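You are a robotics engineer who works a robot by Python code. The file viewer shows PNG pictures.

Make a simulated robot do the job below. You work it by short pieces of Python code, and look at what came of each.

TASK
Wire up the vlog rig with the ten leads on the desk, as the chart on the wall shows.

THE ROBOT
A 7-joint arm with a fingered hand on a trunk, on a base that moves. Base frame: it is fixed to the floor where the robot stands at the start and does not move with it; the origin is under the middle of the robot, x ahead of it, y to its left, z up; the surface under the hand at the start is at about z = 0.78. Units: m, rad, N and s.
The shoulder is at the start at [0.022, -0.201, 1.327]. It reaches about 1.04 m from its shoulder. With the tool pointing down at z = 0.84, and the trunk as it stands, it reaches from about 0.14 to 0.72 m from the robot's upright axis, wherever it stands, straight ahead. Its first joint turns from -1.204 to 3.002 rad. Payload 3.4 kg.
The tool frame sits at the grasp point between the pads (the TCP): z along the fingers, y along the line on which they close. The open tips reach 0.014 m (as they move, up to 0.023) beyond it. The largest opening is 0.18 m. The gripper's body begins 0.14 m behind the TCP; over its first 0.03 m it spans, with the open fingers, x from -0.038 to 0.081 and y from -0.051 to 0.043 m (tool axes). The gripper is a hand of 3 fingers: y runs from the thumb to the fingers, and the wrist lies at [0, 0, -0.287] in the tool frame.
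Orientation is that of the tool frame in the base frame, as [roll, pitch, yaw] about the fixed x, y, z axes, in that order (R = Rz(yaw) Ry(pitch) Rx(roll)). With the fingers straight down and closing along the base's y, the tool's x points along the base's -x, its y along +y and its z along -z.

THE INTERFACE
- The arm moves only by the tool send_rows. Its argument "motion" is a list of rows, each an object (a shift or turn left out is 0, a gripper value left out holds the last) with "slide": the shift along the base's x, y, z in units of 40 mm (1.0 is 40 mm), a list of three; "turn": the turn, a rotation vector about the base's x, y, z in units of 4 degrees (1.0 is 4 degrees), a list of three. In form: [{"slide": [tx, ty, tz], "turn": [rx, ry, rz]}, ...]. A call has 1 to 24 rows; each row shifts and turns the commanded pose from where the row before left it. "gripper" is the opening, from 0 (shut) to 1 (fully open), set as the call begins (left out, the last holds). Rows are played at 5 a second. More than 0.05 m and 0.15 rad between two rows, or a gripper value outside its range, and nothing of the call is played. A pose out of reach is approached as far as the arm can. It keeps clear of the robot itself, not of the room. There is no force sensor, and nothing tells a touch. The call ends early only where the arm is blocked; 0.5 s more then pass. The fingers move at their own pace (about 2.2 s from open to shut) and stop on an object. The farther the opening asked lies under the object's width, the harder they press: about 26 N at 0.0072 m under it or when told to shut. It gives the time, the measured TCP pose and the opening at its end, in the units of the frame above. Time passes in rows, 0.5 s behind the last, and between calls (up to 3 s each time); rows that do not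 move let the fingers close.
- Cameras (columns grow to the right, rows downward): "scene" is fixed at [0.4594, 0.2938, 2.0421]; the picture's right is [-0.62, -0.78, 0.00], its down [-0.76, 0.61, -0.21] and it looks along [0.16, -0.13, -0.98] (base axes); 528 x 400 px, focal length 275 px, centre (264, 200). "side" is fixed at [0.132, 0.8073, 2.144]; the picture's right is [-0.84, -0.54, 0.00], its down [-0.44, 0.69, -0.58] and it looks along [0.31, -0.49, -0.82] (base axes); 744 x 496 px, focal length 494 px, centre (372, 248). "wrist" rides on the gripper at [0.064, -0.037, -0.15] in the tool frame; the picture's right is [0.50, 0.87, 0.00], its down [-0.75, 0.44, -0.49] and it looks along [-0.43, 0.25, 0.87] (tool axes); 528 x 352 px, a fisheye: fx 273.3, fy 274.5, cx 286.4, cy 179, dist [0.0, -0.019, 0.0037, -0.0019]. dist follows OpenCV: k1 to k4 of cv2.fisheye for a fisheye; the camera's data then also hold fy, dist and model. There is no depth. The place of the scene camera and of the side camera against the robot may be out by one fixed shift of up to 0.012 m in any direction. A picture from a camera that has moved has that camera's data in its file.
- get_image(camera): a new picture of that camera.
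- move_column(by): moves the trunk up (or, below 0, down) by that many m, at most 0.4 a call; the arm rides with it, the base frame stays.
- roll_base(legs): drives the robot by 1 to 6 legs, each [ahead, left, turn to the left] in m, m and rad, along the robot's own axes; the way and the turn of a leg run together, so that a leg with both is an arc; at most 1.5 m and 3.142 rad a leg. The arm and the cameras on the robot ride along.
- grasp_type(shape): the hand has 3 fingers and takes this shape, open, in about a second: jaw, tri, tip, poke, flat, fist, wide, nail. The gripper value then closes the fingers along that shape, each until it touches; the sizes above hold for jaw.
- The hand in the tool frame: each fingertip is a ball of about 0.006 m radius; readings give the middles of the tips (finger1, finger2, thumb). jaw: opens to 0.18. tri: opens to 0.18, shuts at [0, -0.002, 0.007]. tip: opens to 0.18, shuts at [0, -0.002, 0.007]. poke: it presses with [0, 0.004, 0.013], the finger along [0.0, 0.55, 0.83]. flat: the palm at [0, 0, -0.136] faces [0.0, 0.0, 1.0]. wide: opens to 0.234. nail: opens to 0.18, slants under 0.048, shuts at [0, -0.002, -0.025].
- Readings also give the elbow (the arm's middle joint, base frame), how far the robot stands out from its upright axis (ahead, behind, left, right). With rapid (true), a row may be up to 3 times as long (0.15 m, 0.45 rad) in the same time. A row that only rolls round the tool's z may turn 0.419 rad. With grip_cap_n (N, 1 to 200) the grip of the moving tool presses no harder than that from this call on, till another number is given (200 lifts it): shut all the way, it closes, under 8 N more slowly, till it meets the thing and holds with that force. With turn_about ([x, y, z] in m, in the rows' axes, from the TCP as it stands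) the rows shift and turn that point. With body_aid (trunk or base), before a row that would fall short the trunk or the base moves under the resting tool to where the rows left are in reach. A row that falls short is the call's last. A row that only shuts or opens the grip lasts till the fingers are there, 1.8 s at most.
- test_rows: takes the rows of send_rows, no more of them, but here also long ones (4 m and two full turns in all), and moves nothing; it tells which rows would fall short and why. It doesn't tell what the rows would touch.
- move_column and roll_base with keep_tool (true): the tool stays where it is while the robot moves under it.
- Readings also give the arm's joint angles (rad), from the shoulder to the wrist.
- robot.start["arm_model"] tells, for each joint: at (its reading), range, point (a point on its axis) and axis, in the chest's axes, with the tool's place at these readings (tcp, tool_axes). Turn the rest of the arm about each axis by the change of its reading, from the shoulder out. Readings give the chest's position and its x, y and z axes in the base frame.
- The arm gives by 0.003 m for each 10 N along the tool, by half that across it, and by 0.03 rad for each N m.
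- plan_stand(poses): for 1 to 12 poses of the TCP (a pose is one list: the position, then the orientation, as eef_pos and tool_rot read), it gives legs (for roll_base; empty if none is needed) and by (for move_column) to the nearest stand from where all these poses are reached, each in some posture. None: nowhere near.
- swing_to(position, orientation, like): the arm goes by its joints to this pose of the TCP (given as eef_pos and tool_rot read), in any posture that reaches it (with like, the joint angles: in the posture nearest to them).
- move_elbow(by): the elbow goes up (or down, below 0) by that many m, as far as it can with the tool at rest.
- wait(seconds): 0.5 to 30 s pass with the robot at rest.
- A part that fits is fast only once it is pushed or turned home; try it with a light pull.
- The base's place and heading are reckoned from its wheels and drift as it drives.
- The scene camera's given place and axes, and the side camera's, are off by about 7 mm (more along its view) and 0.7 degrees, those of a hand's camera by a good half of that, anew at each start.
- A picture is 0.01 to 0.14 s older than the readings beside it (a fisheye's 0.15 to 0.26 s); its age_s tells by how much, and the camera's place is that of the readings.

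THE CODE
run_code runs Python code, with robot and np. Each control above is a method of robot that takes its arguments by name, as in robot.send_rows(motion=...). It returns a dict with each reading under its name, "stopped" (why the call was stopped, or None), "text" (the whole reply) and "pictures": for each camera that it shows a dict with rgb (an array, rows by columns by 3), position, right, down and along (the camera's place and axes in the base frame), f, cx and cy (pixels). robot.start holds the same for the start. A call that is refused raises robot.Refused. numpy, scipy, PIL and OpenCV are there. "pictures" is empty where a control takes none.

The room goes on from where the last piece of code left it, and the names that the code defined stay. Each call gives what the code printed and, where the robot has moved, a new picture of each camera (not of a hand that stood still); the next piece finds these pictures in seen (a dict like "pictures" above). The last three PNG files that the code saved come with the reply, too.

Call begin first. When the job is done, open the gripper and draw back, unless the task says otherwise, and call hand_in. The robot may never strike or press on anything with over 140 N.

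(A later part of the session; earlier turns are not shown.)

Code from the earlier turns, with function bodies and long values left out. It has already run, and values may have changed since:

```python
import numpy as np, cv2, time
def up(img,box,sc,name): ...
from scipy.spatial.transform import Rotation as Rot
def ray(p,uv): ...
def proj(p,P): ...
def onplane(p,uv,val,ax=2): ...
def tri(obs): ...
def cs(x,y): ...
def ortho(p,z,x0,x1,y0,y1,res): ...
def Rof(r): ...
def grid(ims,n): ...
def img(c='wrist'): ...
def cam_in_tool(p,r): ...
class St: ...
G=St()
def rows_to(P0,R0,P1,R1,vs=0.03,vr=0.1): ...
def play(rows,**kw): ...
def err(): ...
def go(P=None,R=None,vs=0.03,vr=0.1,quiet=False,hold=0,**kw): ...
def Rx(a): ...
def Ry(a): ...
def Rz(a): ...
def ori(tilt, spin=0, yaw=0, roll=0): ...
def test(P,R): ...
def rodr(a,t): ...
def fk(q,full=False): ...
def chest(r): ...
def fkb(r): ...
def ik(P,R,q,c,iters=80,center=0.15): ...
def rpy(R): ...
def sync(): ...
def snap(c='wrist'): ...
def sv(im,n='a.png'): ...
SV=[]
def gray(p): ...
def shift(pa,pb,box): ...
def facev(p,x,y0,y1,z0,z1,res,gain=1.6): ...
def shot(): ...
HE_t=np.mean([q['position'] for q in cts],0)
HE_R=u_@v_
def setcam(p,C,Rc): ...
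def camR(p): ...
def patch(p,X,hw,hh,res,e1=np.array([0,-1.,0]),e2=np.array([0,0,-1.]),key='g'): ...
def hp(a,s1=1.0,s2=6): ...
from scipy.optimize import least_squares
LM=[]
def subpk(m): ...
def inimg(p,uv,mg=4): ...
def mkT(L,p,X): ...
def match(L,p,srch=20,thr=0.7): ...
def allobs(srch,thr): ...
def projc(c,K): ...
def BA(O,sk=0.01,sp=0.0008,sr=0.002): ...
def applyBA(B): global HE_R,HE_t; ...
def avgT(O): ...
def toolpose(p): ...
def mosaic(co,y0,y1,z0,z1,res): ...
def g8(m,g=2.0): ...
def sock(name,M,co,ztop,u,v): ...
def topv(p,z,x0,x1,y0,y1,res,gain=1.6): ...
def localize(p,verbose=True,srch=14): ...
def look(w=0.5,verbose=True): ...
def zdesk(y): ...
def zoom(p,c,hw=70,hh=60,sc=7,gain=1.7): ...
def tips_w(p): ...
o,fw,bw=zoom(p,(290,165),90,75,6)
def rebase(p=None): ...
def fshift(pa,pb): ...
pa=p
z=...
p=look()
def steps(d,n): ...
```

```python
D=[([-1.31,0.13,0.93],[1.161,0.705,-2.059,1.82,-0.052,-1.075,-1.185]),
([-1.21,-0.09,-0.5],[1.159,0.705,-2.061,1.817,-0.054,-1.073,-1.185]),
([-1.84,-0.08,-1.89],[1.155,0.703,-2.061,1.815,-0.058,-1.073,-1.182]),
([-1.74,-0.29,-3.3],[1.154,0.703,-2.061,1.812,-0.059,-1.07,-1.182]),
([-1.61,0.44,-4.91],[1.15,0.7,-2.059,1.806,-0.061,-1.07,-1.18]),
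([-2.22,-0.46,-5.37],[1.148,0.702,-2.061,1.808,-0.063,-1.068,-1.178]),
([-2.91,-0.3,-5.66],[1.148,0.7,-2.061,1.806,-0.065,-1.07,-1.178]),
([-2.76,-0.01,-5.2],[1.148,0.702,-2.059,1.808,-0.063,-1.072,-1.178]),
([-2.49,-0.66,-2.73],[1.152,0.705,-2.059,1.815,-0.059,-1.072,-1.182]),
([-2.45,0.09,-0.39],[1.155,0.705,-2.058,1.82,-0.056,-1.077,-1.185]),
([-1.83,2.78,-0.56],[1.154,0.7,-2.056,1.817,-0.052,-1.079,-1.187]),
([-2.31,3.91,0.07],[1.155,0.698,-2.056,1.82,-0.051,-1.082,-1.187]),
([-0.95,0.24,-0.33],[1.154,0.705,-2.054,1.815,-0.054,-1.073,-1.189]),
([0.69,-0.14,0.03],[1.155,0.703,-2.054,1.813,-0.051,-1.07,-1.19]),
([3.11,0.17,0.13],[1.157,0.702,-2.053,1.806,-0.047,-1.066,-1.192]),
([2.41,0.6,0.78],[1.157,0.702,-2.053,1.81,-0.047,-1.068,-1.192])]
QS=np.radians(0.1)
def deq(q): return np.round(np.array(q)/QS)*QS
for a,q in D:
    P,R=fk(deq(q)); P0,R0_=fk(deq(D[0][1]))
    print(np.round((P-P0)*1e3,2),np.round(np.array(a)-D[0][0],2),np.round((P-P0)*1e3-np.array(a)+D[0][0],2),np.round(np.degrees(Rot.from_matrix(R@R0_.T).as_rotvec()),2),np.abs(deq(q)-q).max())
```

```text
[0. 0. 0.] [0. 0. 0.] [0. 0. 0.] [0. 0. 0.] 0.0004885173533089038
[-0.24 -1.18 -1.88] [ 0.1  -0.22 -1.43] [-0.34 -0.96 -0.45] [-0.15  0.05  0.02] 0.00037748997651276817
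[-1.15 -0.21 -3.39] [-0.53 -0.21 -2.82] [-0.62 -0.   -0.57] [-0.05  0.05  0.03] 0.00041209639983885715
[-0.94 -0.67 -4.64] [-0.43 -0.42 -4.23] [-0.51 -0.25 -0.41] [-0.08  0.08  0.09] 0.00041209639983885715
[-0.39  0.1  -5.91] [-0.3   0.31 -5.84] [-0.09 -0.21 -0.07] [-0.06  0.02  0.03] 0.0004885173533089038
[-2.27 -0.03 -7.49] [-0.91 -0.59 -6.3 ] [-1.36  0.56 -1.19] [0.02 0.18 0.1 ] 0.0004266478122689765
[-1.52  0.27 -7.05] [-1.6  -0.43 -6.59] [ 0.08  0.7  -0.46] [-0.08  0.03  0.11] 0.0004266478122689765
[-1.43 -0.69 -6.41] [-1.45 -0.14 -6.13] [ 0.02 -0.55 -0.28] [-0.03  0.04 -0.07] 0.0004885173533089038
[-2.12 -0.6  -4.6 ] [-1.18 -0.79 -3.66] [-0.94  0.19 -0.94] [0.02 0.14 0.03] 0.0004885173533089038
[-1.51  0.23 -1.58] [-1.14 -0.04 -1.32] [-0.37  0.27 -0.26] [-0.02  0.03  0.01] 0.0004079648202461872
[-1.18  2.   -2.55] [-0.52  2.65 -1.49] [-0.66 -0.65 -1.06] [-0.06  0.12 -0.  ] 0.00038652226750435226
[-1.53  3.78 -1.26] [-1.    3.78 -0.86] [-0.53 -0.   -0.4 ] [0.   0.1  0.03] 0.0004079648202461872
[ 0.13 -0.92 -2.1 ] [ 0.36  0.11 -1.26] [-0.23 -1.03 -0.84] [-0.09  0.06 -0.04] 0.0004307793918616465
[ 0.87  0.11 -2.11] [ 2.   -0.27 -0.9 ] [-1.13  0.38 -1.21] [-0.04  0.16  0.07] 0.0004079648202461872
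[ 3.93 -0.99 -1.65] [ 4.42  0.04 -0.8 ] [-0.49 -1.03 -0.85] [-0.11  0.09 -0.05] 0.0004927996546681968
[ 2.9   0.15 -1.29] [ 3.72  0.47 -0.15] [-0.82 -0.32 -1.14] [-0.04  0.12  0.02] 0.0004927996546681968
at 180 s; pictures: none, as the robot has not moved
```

```python
go([0.64,0.16,0.81],quiet=True); p=look(); rebase(); pa=p
for k in range(12):
    z=0.806-k*0.001
    go([0.64,0.16,z],quiet=True); p=look(0.5,False)
    t=tips_w(p)
    print(round(z,4),np.round((p['Pt']-G.P)*1e3,2),np.round(np.degrees(Rot.from_matrix(p['Rt']@G.R.T).as_rotvec()),2),'tip h',np.round((t[:,2]-zdesk(0.16))*1e3,1),fshift(pa,p),p['nlm'])
    if np.nanmax(np.abs(fshift(pa,p)[:4]))>0.5 or p['Pt'][2]-G.P[2]>0.004: break
print(G.r['fingertips'])
go([0.64,0.16,0.815])
```

```text
loc n 15 med 0.06 vs reading [-0.4  1.   0.3  0.4  0.1  1. ] sd [0.07 0.04 0.08] vs cmd [-2.49 -0.13  2.38] [ 0.01 -0.02  0.  ]
0.806 [-0.18  0.63 -0.48] [ 0.   -0.01  0.  ] tip h [11.9 11.3 29.8] [-0.02 -0.02 -0.03  0.   -0.01  0.05] 15
0.805 [ 0.06  0.03 -1.12] [ 0.   -0.03  0.01] tip h [10.2  9.7 28.2] [-0.02 -0.02  0.01  0.05 -0.02  0.01] 14
0.804 [ 0.04 -0.11 -0.11] [ 0.   -0.03 -0.01] tip h [10.2  9.7 28.2] [-0.03 -0.01  0.01  0.05 -0.04  0.06] 14
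0.803 [ 0.76  0.4  -0.38] [-0.01 -0.01 -0.01] tip h [ 9.   8.4 26.9] [-0.03 -0.05  0.03  0.03 -0.03  0.06] 14
0.802 [0.67 0.24 0.15] [-0.01 -0.02 -0.01] tip h [ 8.5  8.  26.4] [-0.01 -0.05 -0.02  0.01 -0.03  0.04] 14
0.801 [ 0.38  0.3  -0.5 ] [ 0.   -0.04  0.  ] tip h [ 6.9  6.3 24.8] [-0.03 -0.03 -0.01  0.05  0.02  0.03] 13
0.8 [0.39 0.1  0.36] [ 0.   -0.03 -0.  ] tip h [ 6.7  6.2 24.7] [-0.03 -0.04 -0.02  0.03  0.03  0.  ] 13
0.799 [ 0.53 -0.18  0.05] [ 0.01 -0.03  0.01] tip h [ 5.4  4.9 23.3] [-0.04 -0.04  0.02  0.    0.    0.01] 13
0.798 [ 0.59 -0.41  0.73] [ 0.   -0.02  0.01] tip h [ 5.1  4.5 23. ] [-0.07 -0.04 -0.02  0.04  0.01 -0.01] 13
0.797 [ 1.09 -0.21  0.57] [ 0.01 -0.03  0.01] tip h [ 3.9  2.4 21.9] [-0.07 -0.07 -0.26  0.03  0.01  0.03] 13
0.796 [ 0.91 -0.22  0.88] [ 0.02 -0.06  0.01] tip h [ 3.2  3.2 21.2] [-0.14 -0.38 -0.75 -1.38  0.    0.01] 13
[[0.013, 0.0073, 0.0068], [-0.0129, 0.0073, 0.0067], [-0.0001, -0.0166, 0.0072]]
go [0.64  0.16  0.815] err mm [ 0.8 -0.3 -1.1] deg [-0.07  0.04 -0.14] w 0.0198 t 193.5
at 194 s; pictures: scene, wrist, side
```

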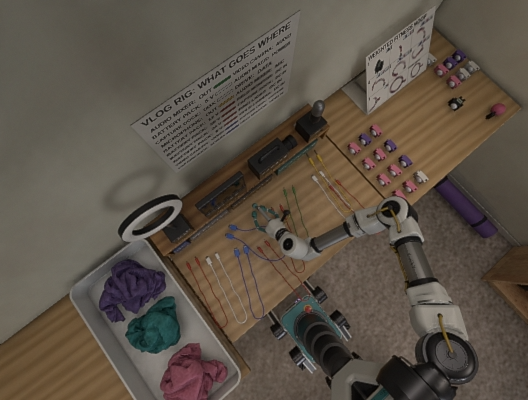

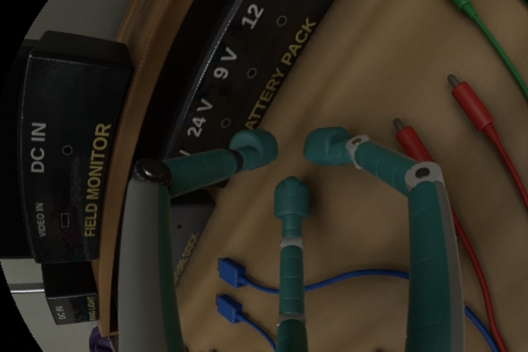

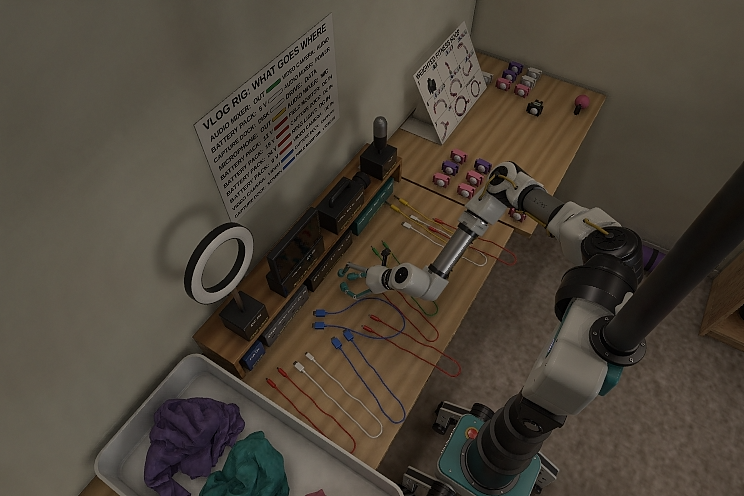

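```python
from scipy.spatial import ConvexHull
from scipy.ndimage import map_coordinates
PL={'dc':dict(rnd=1,col='red',Lb=26,wb=11,hb=11,Lt=9.5,wt=5.5,ht=5.5),
 'aux':dict(rnd=1,col='green',Lb=26,wb=9,hb=9,Lt=14,wt=3.5,ht=3.5),
 'jack':dict(rnd=1,col='yellow',Lb=34,wb=13,hb=13,Lt=26,wt=6.3,ht=6.3),
 'usba':dict(rnd=0,col='white',Lb=25,wb=16,hb=8,Lt=11,wt=12,ht=4.5),
 'usbc':dict(rnd=0,col='white',Lb=22,wb=12,hb=6.5,Lt=7,wt=8.3,ht=2.5),
 'hdmi':dict(rnd=0,col='blue',Lb=28,wb=20,hb=10,Lt=9,wt=14,ht=4.5)}
_a=np.linspace(0,2*np.pi,32,endpoint=False)
def ring(x,r): return np.c_[np.full(32,x),r*np.cos(_a),r*np.sin(_a)]
def boxv(x0,x1,w,h,c=0):
    if c==0: return np.array([[x,a*w/2,b*h/2] for x in(x0,x1) for a in(-1,1) for b in(-1,1)],float)
    o=[]
    for x,sx in((x0,1),(x1,-1)):
        for a in(-1,1):
            for b in(-1,1):
                o+=[[x,a*(w/2-c),b*(h/2-c)],[x+sx*c,a*w/2,b*(h/2-c)],[x+sx*c,a*(w/2-c),b*h/2]]
    return np.array(o,float)
def parts(m):
    if m['rnd']:
        b=np.vstack([ring(0,m['wb']/2),ring(-m['Lb'],m['wb']/2)]); r=m['wt']/2
        t=np.vstack([ring(0,r)]+[ring(m['Lt']-r+r*np.sin(a),r*np.cos(a)) for a in(0,0.4,0.8,1.2,1.55)])
    else:
        b=boxv(-m['Lb'],0,m['wb'],m['hb'],m.get('ch',0.6)); t=boxv(0,m['Lt'],m['wt'],m['ht'])
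    c=np.vstack([ring(-m['Lb'],3.6),ring(-m['Lb']-10,2.5)])
    return [b*1e-3,t*1e-3,c*1e-3]
def colscore(c,col):
    c=np.asarray(c,float)+2; R_,G_,B_=c[...,0],c[...,1],c[...,2]
    if col=='red': return (R_>2.1*G_)&(R_>2*B_)
    if col=='green': return (G_>1.35*R_)&(G_>1.35*B_)
    if col=='yellow': return (R_>2.6*B_)&(G_>0.68*R_)
    if col=='blue': return (B_>1.35*G_)&(B_>1.8*R_)
    if col=='white': return (B_>0.76*R_)&(R_>0.85*G_)&(G_>55)
    if col=='teal': return (G_>1.35*R_)&(B_>0.76*G_)&(B_<1.25*G_)
def hulls(p,m,X,R):
    H=[]
    for V in parts(m):
        uv=proj(p,X+V@R.T); H.append((ConvexHull(uv).vertices,uv))
    return H
def edges(p,m,X,R,rng_=3.0,usetip=True):
    H=hulls(p,m,X,R); im=p['rgb'].astype(np.float32); out=[]
    if 'teal' not in p: p['teal']=cv2.morphologyEx(colscore(cv2.GaussianBlur(im,(0,0),0.7),'teal').astype(np.uint8),cv2.MORPH_OPEN,np.ones((3,3),np.uint8))
    polys=[uv[v].astype(np.float32) for v,uv in H]
    ss=np.arange(-rng_-2,rng_+2.01,0.25)
    for k in ((0,1) if usetip else (0,)):
        v,uv=H[k]; carry=0.5
        for a,b in zip(v,np.roll(v,-1)):
            d=uv[b]-uv[a]; L=np.linalg.norm(d)
            if L<1e-6: continue
            n=np.array([d[1],-d[0]])/L
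            while carry<L:
                f=carry/L; carry+=1.0; q=uv[a]+f*d
                if not inimg(p,q[None],6)[0]: continue
                if cv2.pointPolygonTest(polys[2],tuple(map(float,q)),True)>-1.5: continue
                if k==1 and cv2.pointPolygonTest(polys[0],tuple(map(float,q)),True)>-1.5: continue
                pts=q+ss[:,None]*n
                pr=np.stack([map_coordinates(im[...,c],[pts[:,1],pts[:,0]],order=1) for c in range(3)],1)
                if k==0:
                    if m['col']=='white': ch=pr[:,2]-0.62*pr[:,0]
                    else:
                        ch={'red':pr[:,0]-1.35*pr[:,1],'green':pr[:,1]-0.6*pr[:,0]-0.3*pr[:,2],'yellow':0.5*(pr[:,0]+pr[:,1])-1.6*pr[:,2],'blue':pr[:,2]-0.6*pr[:,0]}[m['col']]
                else: ch=-(pr[:,0]-pr[:,2])
                gr=(ch[:-6]-ch[6:]); sc=ss[3:-3]; gr=np.where(np.abs(sc)<=rng_,gr,-1e3)
                j=int(np.argmax(gr*(1-0.04*np.abs(sc))))
                if gr[j]<4 or abs(sc[j])>rng_-0.2: continue
                j+=3; lo_,hi_=max(j-7,0),min(j+7,len(ss)-1)
                if k==0 and not colscore(pr[lo_],m['col']): continue
                pi=np.round(pts[[lo_,j,hi_]]).astype(int)
                if p['teal'][pi[:,1],pi[:,0]].any(): continue
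                w=np.maximum(-np.diff(ch[lo_:hi_+1]),0)**2; s_=(w*(ss[lo_:hi_]+0.125)).sum()/max(w.sum(),1e-9)
                out.append((k,a,b,f,n,q+s_*n,min(gr[j-3]/12,1.0)))
            carry-=L
    return out
def eres(p,m,X,R,E):
    if not E: return np.zeros(0)
    U=[proj(p,X+V@R.T) for V in parts(m)[:2]]
    return np.array([((U[k][a]*(1-f)+U[k][b]*f-q)@n)*w for k,a,b,f,n,q,w in E])
def Rp(yaw,pitch=0,roll=0): return Rz(yaw)@Ry(-pitch)@Rx(roll)
def drawfit(p,m,X,R,E=None,hw=45,hh=45,sc=7,c=None):
    o,fw,_=zoom(p,proj(p,X-0.006*R[:,0])[0] if c is None else c,hw,hh,sc)
    for v,uv in hulls(p,m,X,R)[:2]: cv2.polylines(o,[np.round(fw(uv[v])*4).astype(np.int32)],True,(255,255,255) if m['col']!='white' else (255,0,255),1,cv2.LINE_AA,2)
    for e in E or []: cv2.circle(o,tuple(np.round(fw(e[5])[0]).astype(int)),1,(0,255,255),-1)
    return o
def fitmulti(ps,kind,X,yaw,dims=True,pitch=0):
    m=dict(PL[kind]); keys=(['Lb','wb','Lt','wt'] if m['rnd'] else ['Lb','wb','hb','Lt','wt','ht']) if dims else []
    x=np.r_[np.array(X)*1e3,yaw,pitch,[m[k] for k in keys]]; x0=x.copy()
    def un(x):
        mm=dict(m); mm.update({k:v for k,v in zip(keys,x[5:])}); return mm,x[:3]*1e-3,Rp(x[3],x[4])
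    for rg in (6,4,3,2,2):
        Es=[edges(p,*un(x),rg) for p in ps]
        x=least_squares(lambda x:np.r_[np.concatenate([eres(p,*un(x),E) for p,E in zip(ps,Es)])/0.3,(x-x0)[:5]/5,(x-x0)[5:]/(0.02 if rg>3 else 1.5)],x,loss='soft_l1').x
    return x,un(x),Es
def visible(X,dmax=0.26): return [p for p in SV if np.linalg.norm(X-p['position'])<dmax and inimg(p,proj(p,X),25)[0]]
ims=[]
for kind,X,yaw in [('dc',[0.595,0.056,0.788],-14),('aux',[0.640,0.0,0.787],-22),('jack',[0.689,-0.192,0.789],-7)]:
    ps=visible(np.array(X)); x,(m,Xf,Rf),Es=fitmulti(ps,kind,X,yaw); print(kind,len(ps),np.round(x,2),'bottom',x[2]-m['wb']/2,[len(E) for E in Es])
    for i in np.argsort([-len(E) for E in Es])[:3]: ims.append(drawfit(ps[i],m,Xf,Rf,Es[i],40,40,6))
sv(grid(ims,3))
```

```text
dc 6 [594.51  60.73 786.69 -17.1   -0.48  25.43  11.39   9.28   4.96] bottom 780.993333124602 [108, 75, 90, 110, 115, 92]
aux 5 [640.8   -0.29 785.94 -24.3   -0.75  24.92   9.57  13.77   3.29] bottom 781.1560851858178 [95, 33, 42, 103, 64]
jack 3 [ 684.41 -191.41  787.44   -9.79   -0.4    30.89   13.25   27.69    6.06] bottom 780.8174464229645 [91, 128, 125]
at 194 s; pictures: a.png
```

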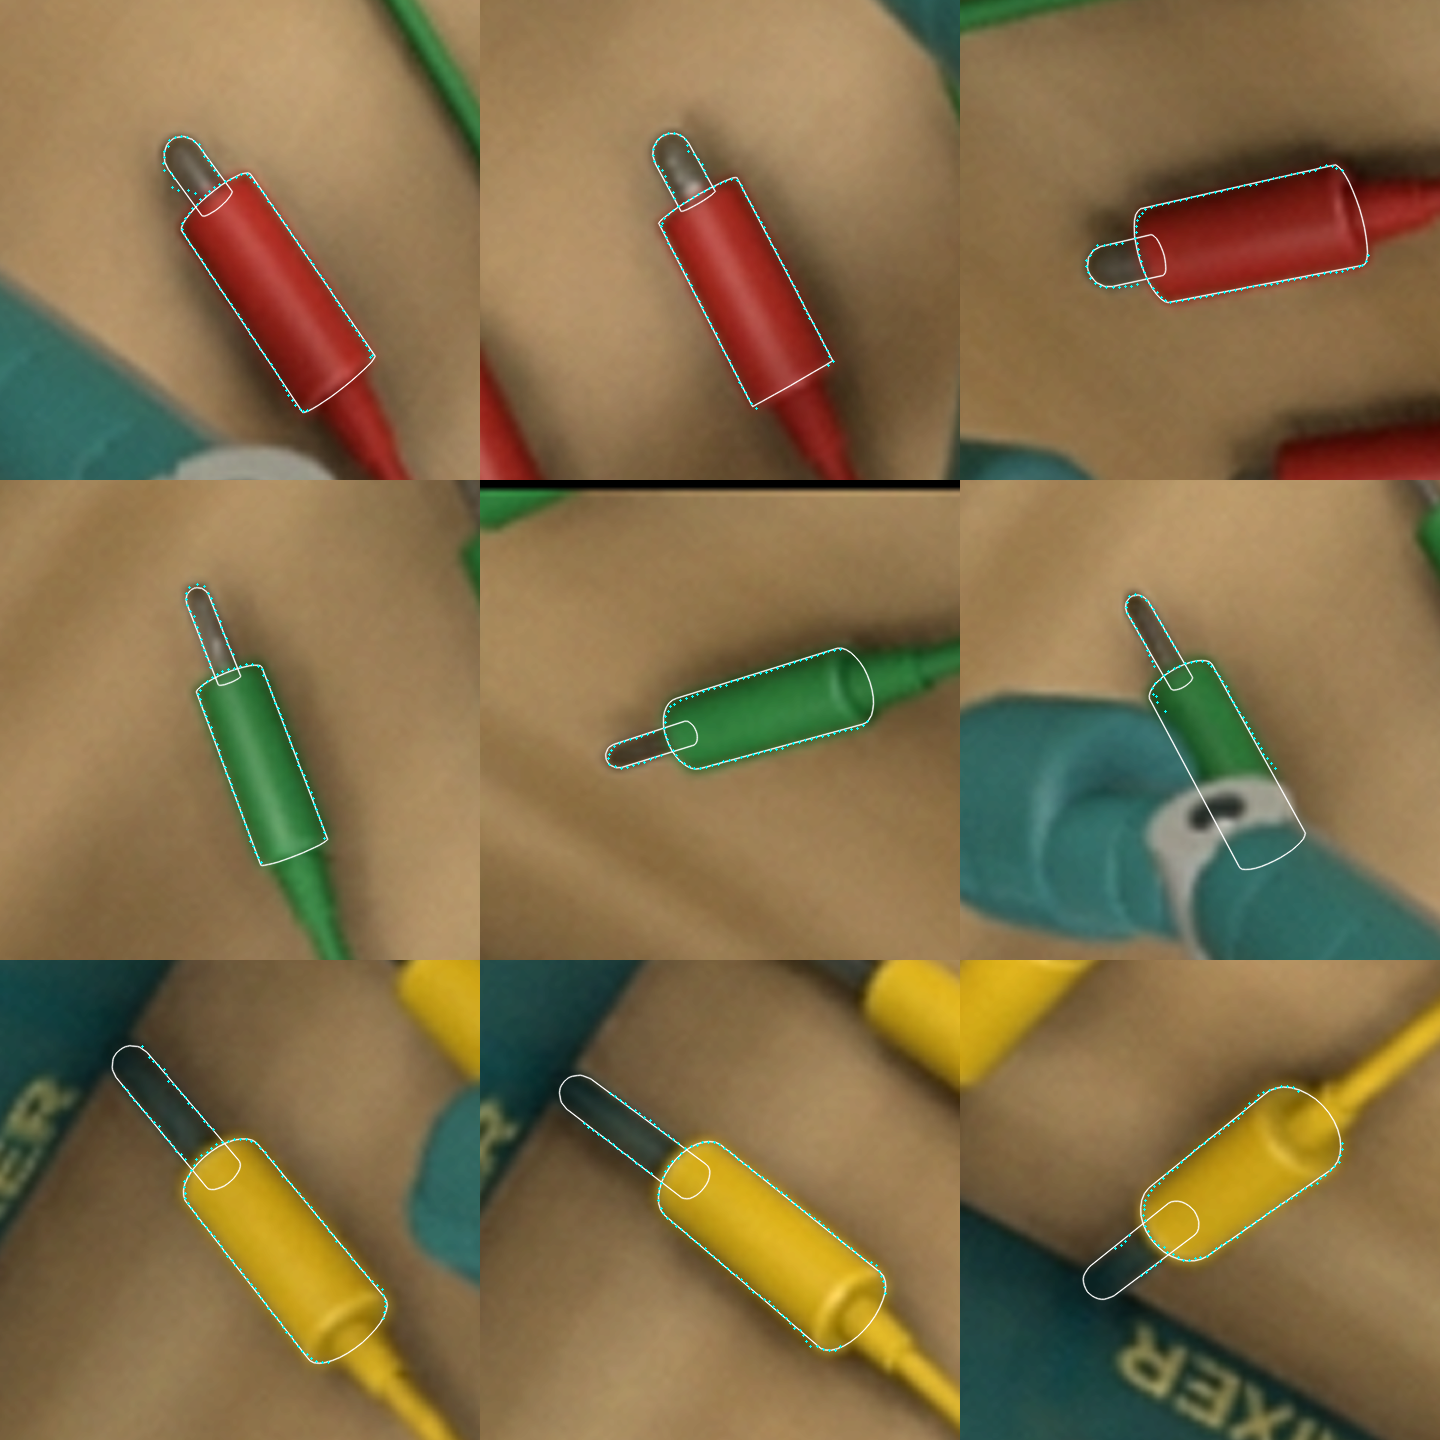

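```python
def zdesk(y): return 0.7812+0.0014*y
PL['dc'].update(Lb=25.4,wb=11.3,hb=11.3,Lt=9.4,wt=5.2,ht=5.2)
PL['aux'].update(Lb=24.9,wb=9.4,hb=9.4,Lt=13.9,wt=3.4,ht=3.4)
PL['jack'].update(Lb=31,wb=13.2,hb=13.2,Lt=28,wt=6.2,ht=6.2)
ims=[]
for kind,X,yaw in [('usba',[0.612,0.455,0.786],-8),('usbc',[0.606,0.414,0.785],-8),('hdmi',[0.640,0.332,0.787],30),('usba',[0.608,-0.146,0.785],0)]:
    ps=visible(np.array(X),0.28); x,(m,Xf,Rf),Es=fitmulti(ps,kind,X,yaw); print(kind,len(ps),np.round(x,2),'bottom',x[2]-m['hb']/2-zdesk(X[1])*1e3,[len(E) for E in Es])
    for i in np.argsort([-len(E) for E in Es])[:3]: ims.append(drawfit(ps[i],m,Xf,Rf,Es[i],40,35,6))
sv(grid(ims,3))
```

```text
usba 3 [611.11 461.47 786.28 -10.31   0.73  25.26  14.97   8.22   9.49  12.1    0.75] bottom 0.3346890586343534 [81, 85, 130]
usbc 5 [603.51 419.7  788.21  -9.65  -0.66  23.26  12.57   1.19   5.99   8.05  -6.59] bottom 5.831736789449906 [78, 61, 71, 91, 24]
hdmi 7 [637.29 333.6  788.05  31.82   0.56  27.07  19.95  10.12   9.55  14.07   0.6 ] bottom 1.3237931267656222 [91, 31, 33, 133, 43, 141, 0]
usba 6 [ 606.57 -146.41  787.79   -1.61   -2.64   25.88   15.97    2.33    9.09   12.13   -0.56] bottom 5.634979496274127 [96, 109, 98, 127, 0, 121]
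at 194 s; pictures: a.png
```

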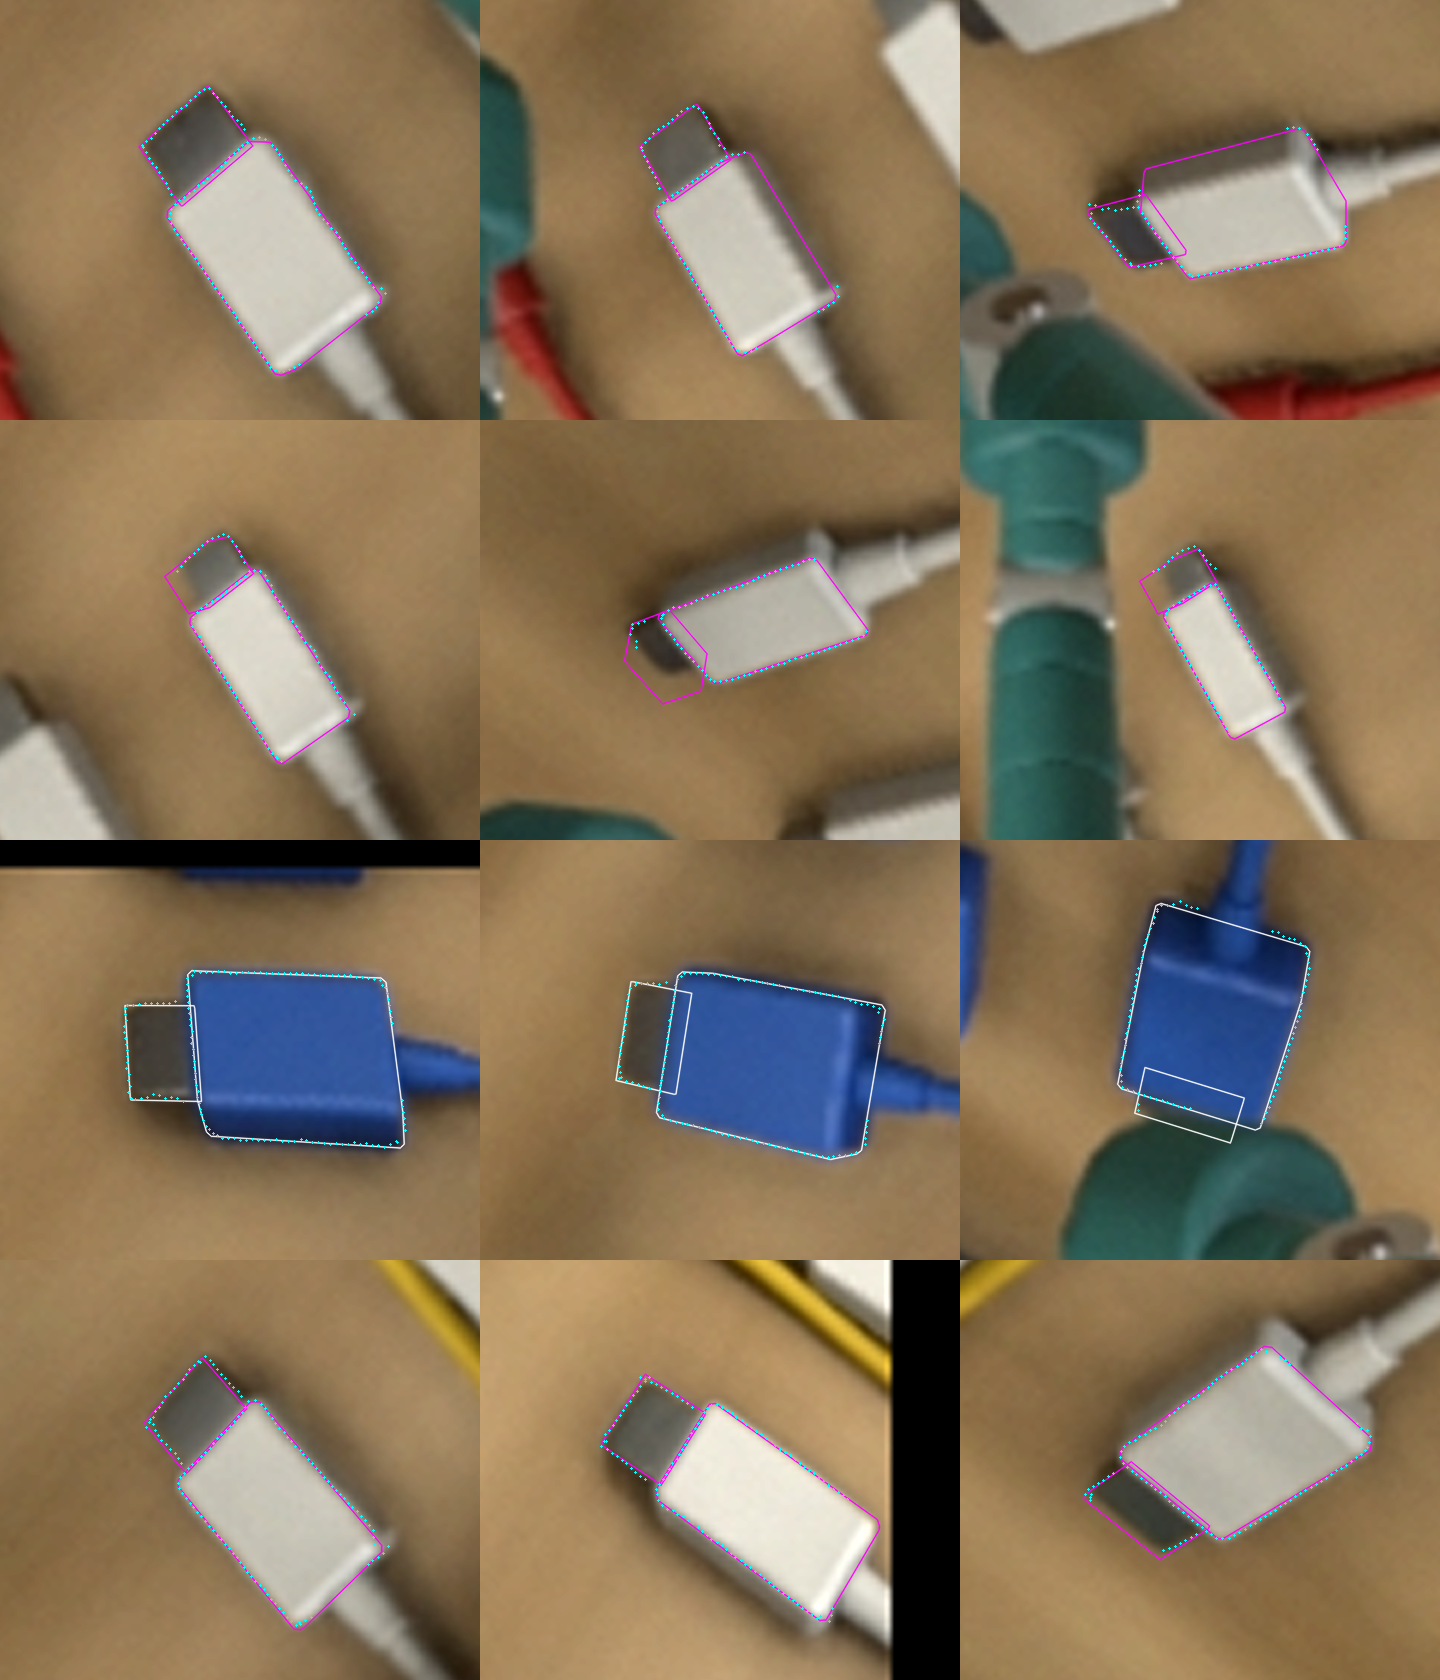

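```python
def rel(dP,dR=None,**kw):
    kw.setdefault('quiet',True)
    return go(G.P+np.array(dP),G.R if dR is None else dR@G.R,**kw)
def servo(P,R,tol=0.0005,n=5,verbose=True,**kw):
    for k in range(n+1):
        p=look(0.5,False); e=P-p['Pt']; er=Rot.from_matrix(R@p['Rt'].T).as_rotvec()
        if (np.linalg.norm(e)<tol and np.linalg.norm(er)<0.004) or k==n: break
        gn=1.0 if np.linalg.norm(e)>0.0012 else 0.7
        rel(e*gn,Rot.from_rotvec(er).as_matrix() if np.linalg.norm(er)>0.002 else None,**kw)
    if verbose: print('servo k',k,'err',np.round(-e*1e3,2),np.round(np.degrees(er),2),'nlm',p['nlm'],np.round(p['sd'],2))
    return p
def gval(r): return 2*(r-0.006)/0.18
def grasp_pose(X,yaw,back,r,h,tilt):
    R=ori(tilt,90,yaw); a=Rz(yaw)[:,0]
    M=np.array(X)-a*back; M[2]=zdesk(M[1])+h
    return M-R@np.array([0,r/2,0.007]),R
def fit1(p,kind,X,yaw,pitch=0,z=None,rgs=(6,4,3,2),usetip=True):
    m=PL[kind]; x=np.array([X[0]*1e3,X[1]*1e3,yaw]); x0=x.copy()
    zz=z if z is not None else zdesk(X[1])+(0.0005*m['hb']-0.00015)
    un=lambda x:(m,np.array([x[0]*1e-3,x[1]*1e-3,zz]),Rp(x[2],pitch))
    for rg in rgs:
        E=edges(p,*un(x),rg,usetip)
        x=least_squares(lambda x:np.r_[eres(p,*un(x),E)/0.3,(x-x0)/8],x,loss='soft_l1').x
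    return un(x)[1],x[2],E
X=np.array([0.59451,0.06073,0.78669]); yaw=-17.1; TILT=55
go([0.60,0.09,0.84],ori(TILT,90,yaw),gripper=0.16,quiet=True)
P,R=grasp_pose(X,yaw,0.018,0.0204,0.022,TILT)
go(P,R,quiet=True); p=servo(P,R,0.001); rebase()
Xf,yf,E=fit1(p,'dc',X,yaw); print(Xf,yf,len(E))
ims=[drawfit(p,PL['dc'],Xf,Rp(yf),E,60,55,6,c=(290,170))]
P,R=grasp_pose(X,yaw,0.018,0.0175,0.009,TILT)
go(P,R,quiet=True,gripper=gval(0.0175),vs=0.005); p=servo(P,R,0.0007); print(np.round((tips_w(p)-X)@Rp(yaw)*1e3,1))
Xf,yf,E=fit1(p,'dc',X,yaw); print(Xf,yf,len(E))
ims.append(drawfit(p,PL['dc'],Xf,Rp(yf),E,60,55,6,c=(290,170)))
sv(grid(ims,2))
```

```text
servo k 2 err [-0.8   0.37  0.22] [0.09 0.13 0.03] nlm 12 [0.15 0.11 0.14]
[0.5941 0.061  0.7868] -16.96492423465512 87
servo k 1 err [0.01 0.42 0.1 ] [0.07 0.15 0.06] nlm 11 [0.18 0.13 0.17]
[[-18.6 -15.2   5.1]
 [-18.1  15.1   3.5]
 [ -2.4   0.5  25.2]]
[0.594  0.061  0.7868] -17.21757449156116 102
at 201 s; pictures: scene, wrist, side, a.png
```

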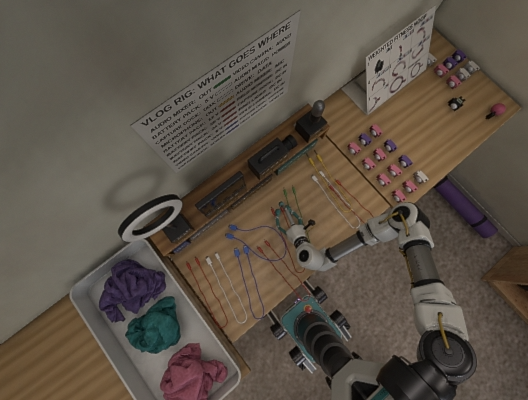

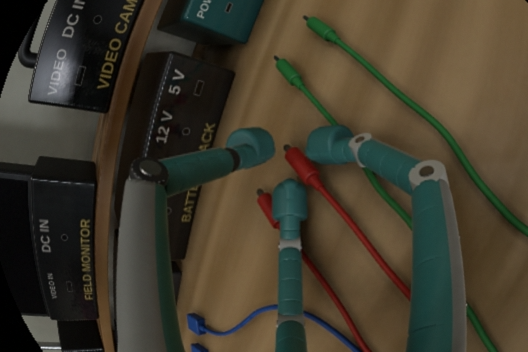

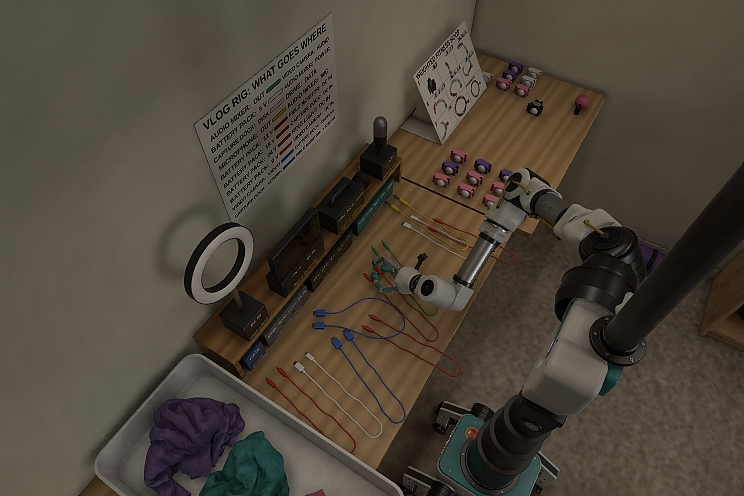

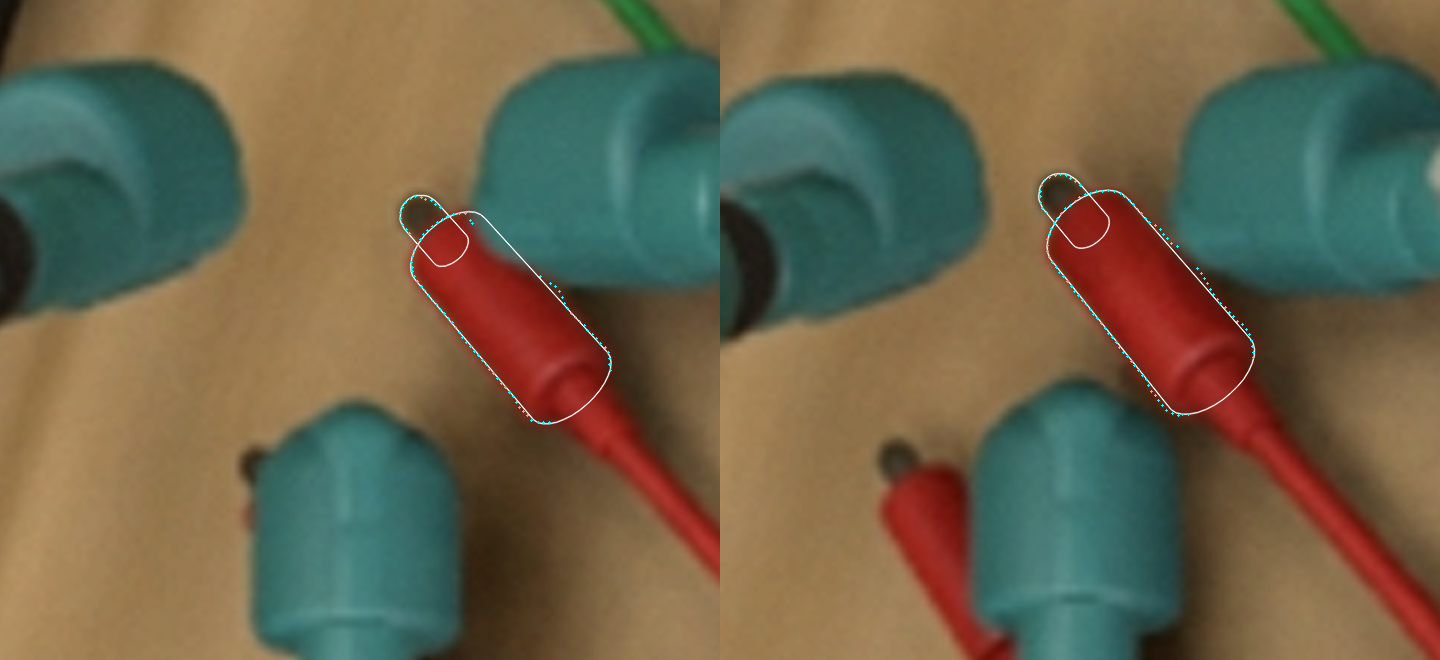

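```python
X=Xf.copy(); yaw=yf
def tipsrel(p,X,yaw): return np.round((tips_w(p)-X)@Rp(yaw)*1e3,1).tolist()
ims=[]
P,R=grasp_pose(X,yaw,0.018,0.0133,0.0075,TILT)
p=servo(P,R,0.0005); print(tipsrel(p,X,yaw))
for r_,dz in [(0.0148,0),(0.0130,-0.001),(0.0113,0),(0.0097,0)]:
    rel([0,0,dz],gripper=gval(r_),hold=2); p=look(0.5,False)
    Xf,yf,E=fit1(p,'dc',X,yaw); print(r_,G.r['width'],tipsrel(p,X,yaw),np.round((Xf-X)@Rp(yaw)*1e3,2),round(yf,1),np.round((p['Pt']-P)*1e3,1))
    ims.append(drawfit(p,PL['dc'],Xf,Rp(yf),E,55,50,6,c=(290,170)))
sv(grid(ims,2))
```

```text
servo k 3 err [ 0.06  0.39 -0.01] [-0.05 -0.02 -0.1 ] nlm 11 [0.17 0.13 0.17]
[[-19.7, -15.2, 1.7], [-19.3, 15.1, 0.1], [-3.5, 0.5, 21.8]]
0.0148 0.0173 [[-19.2, -12.3, 1.3], [-18.3, 13.5, 0.3], [-7.3, -0.5, 19.4]] [1.59 1.   0.  ] -14.7 [-0.9  0.8 -0.6]
0.013 0.0139 [[-18.2, -10.4, -0.1], [-18.1, 13.2, -0.2], [-7.3, 1.0, 17.1]] [2.34 1.28 0.  ] -16.7 [-0.2  1.6 -1.4]
0.0113 0.011 [[-17.0, -8.3, 1.9], [-16.8, 10.8, 2.4], [-10.5, 0.8, 13.2]] [4.18 1.3  0.  ] -18.4 [ 0.   1.4 -2.1]
0.0097 0.0098 [[-15.9, -9.8, 0.8], [-16.0, 10.3, 1.6], [-8.2, -0.2, 15.0]] [ 3.07 -0.32  0.  ] -18.0 [ 0.5  0.4 -0.9]
at 212 s; pictures: scene, wrist, side, a.png
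```

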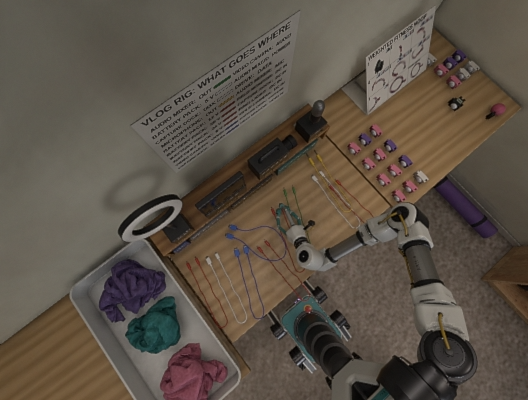

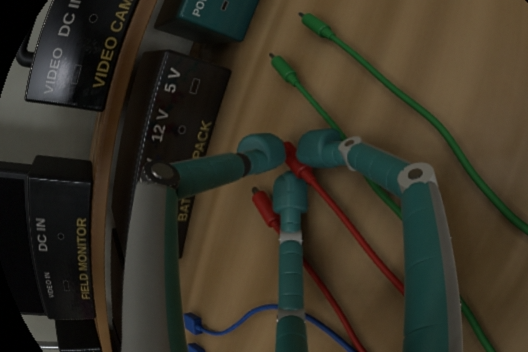

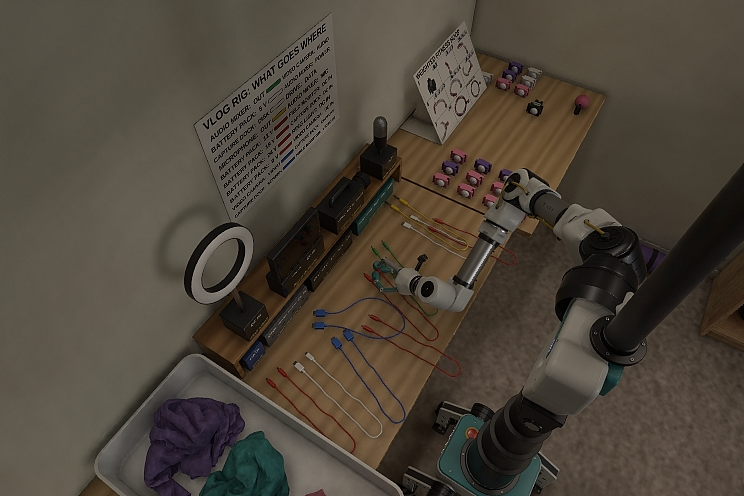

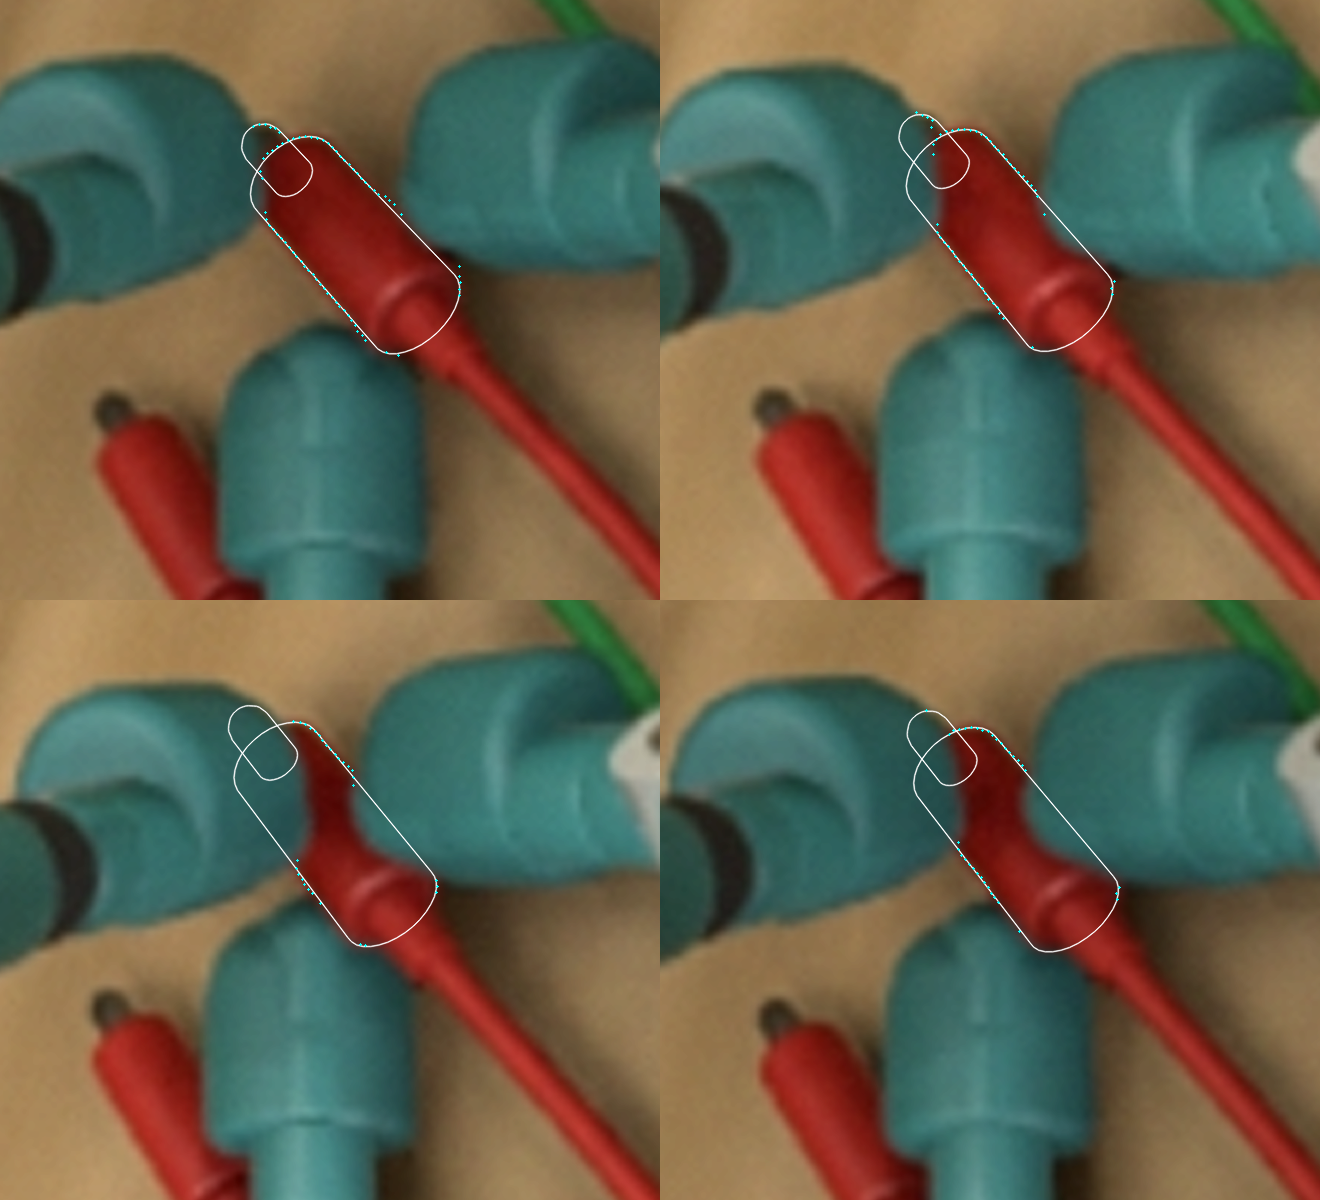

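```python
pg=p; Xg=Xf.copy(); yg=yf
def inhand(p,X,R): return p['Rt'].T@(X-p['Pt']),p['Rt'].T@R
def toworld(p,H): return p['Pt']+p['Rt']@H[0],p['Rt']@H[1]
H=inhand(pg,Xg,Rp(yg))
ims=[drawfit(pg,PL['dc'],*toworld(pg,H),None,55,50,6,c=(290,170))]
for dz in [0.004,0.012,0.02]:
    rel([0,0,dz],vs=0.005); p=look(0.5,False); print(G.r['width'],G.r['fingertips'])
    ims.append(drawfit(p,PL['dc'],*toworld(p,H),None,55,50,6,c=(290,170)))
sv(grid(ims,2))
```

```text
0.0094 [[0.01, 0.0052, 0.0086], [-0.0097, 0.0063, 0.0087], [0.0008, -0.0101, 0.0068]]
0.0089 [[0.0088, 0.0058, 0.0071], [-0.0096, 0.0057, 0.0074], [0.0008, -0.0101, 0.0068]]
0.0096 [[0.0087, 0.0044, 0.0078], [-0.0095, 0.0049, 0.0064], [0.0008, -0.0101, 0.0068]]
at 217 s; pictures: scene, wrist, side, a.png
```

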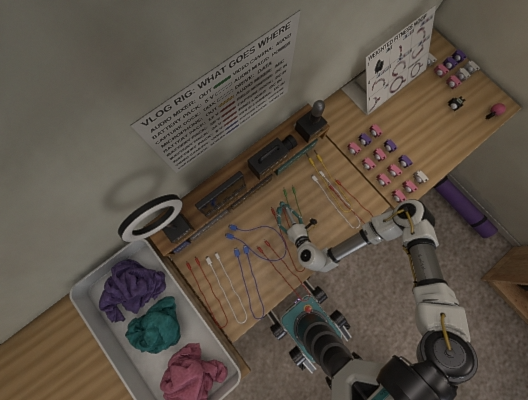

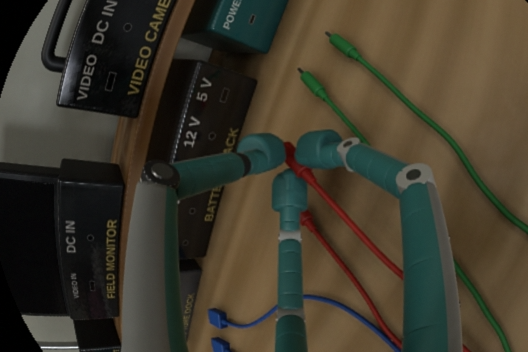

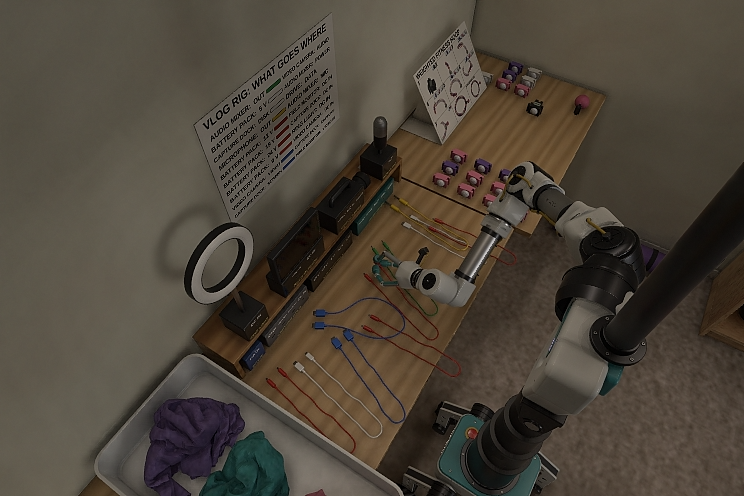

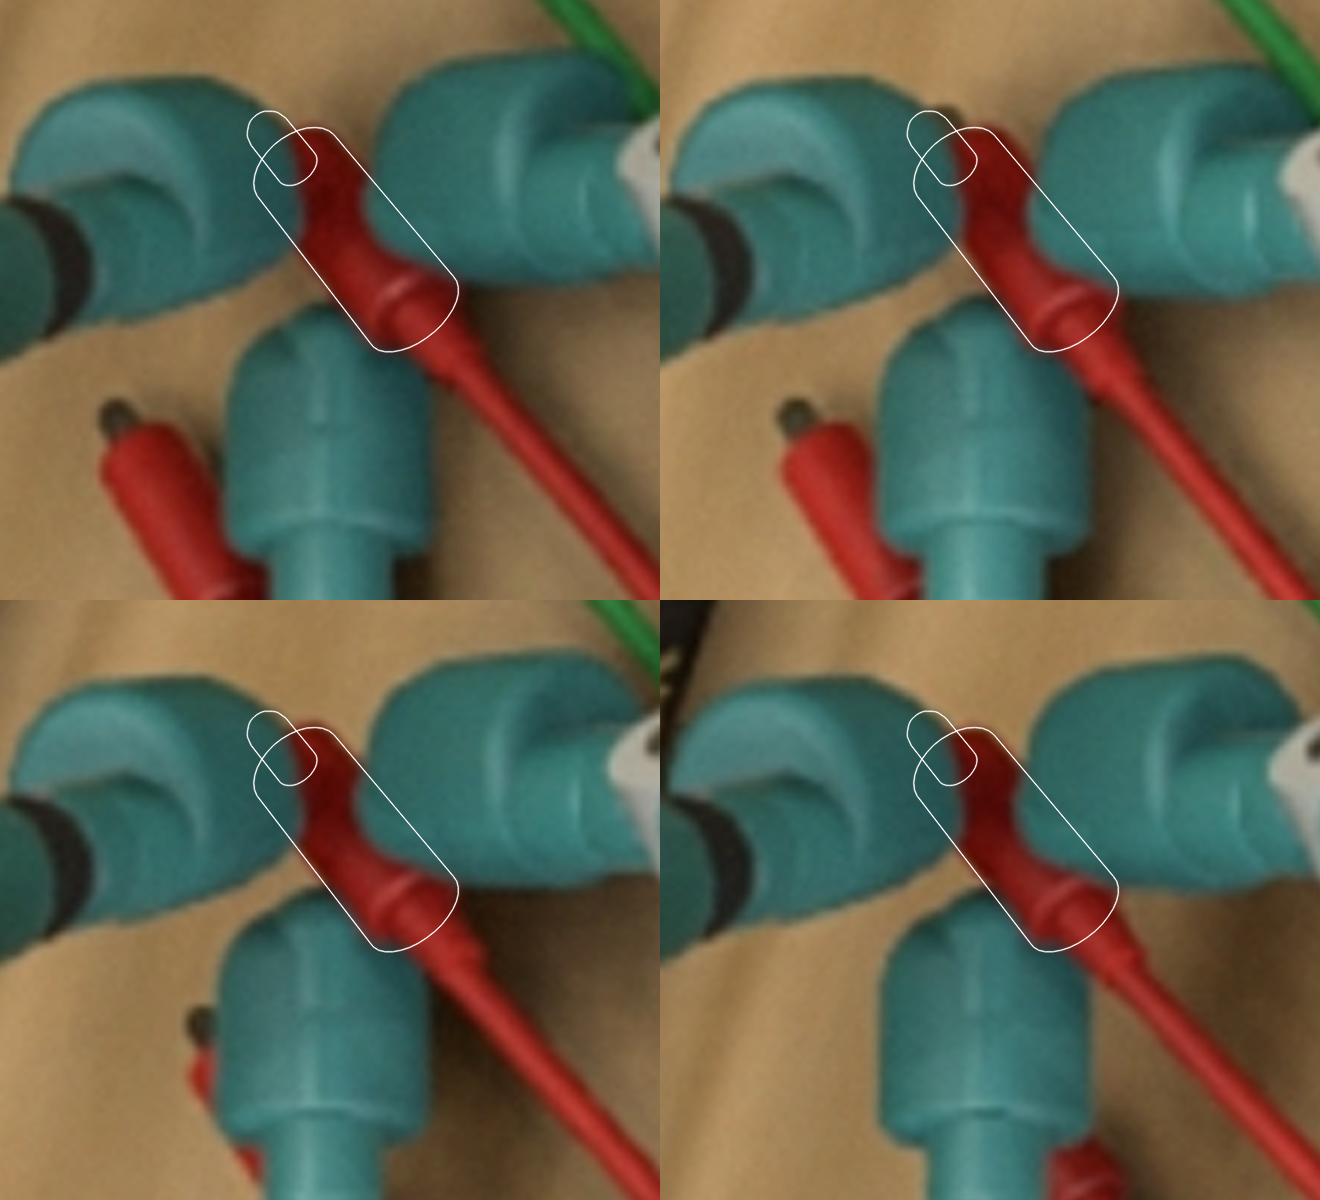

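```python
ims=[]; pa=G.p
for k in range(6):
    p=look(0.7,False); print(G.r['t'],G.r['width'],G.r['fingertips'],fshift(pa,p))
    ims.append(drawfit(p,PL['dc'],*toworld(p,H),None,45,45,6,c=(295,165)))
sv(grid(ims,3))
```

```text
218.1 0.0089 [[0.0087, 0.0044, 0.0078], [-0.0091, 0.0054, 0.0083], [0.0008, -0.0101, 0.0068]] [ 0.13  0.19 -0.18 -0.04 -0.2  -0.09]
218.9 0.0087 [[0.0086, 0.0047, 0.0079], [-0.0091, 0.0054, 0.0083], [0.0008, -0.0101, 0.0068]] [ 0.42  0.29 -0.11 -0.38 -0.17 -0.07]
219.6 0.0093 [[0.0085, 0.005, 0.007], [-0.0089, 0.004, 0.0069], [0.0008, -0.0101, 0.0068]] [ 0.26  0.17 -0.19 -0.37 -0.2  -0.06]
220.4 0.0089 [[0.0085, 0.005, 0.007], [-0.0089, 0.005, 0.0063], [0.0008, -0.0101, 0.0068]] [ 0.09  0.2  -0.29 -0.52 -0.19 -0.06]
221.2 0.0085 [[0.0078, 0.0055, 0.0075], [-0.0071, 0.0049, 0.0073], [0.0008, -0.0101, 0.0068]] [-1.68  1.75  0.36 -1.64 -0.14 -0.06]
221.9 0.0085 [[0.0078, 0.0055, 0.0075], [-0.0071, 0.0049, 0.0073], [0.0008, -0.0101, 0.0068]] [-1.27  1.24  0.52 -0.92 -0.13 -0.07]
at 222 s; pictures: scene, wrist, side, a.png
```

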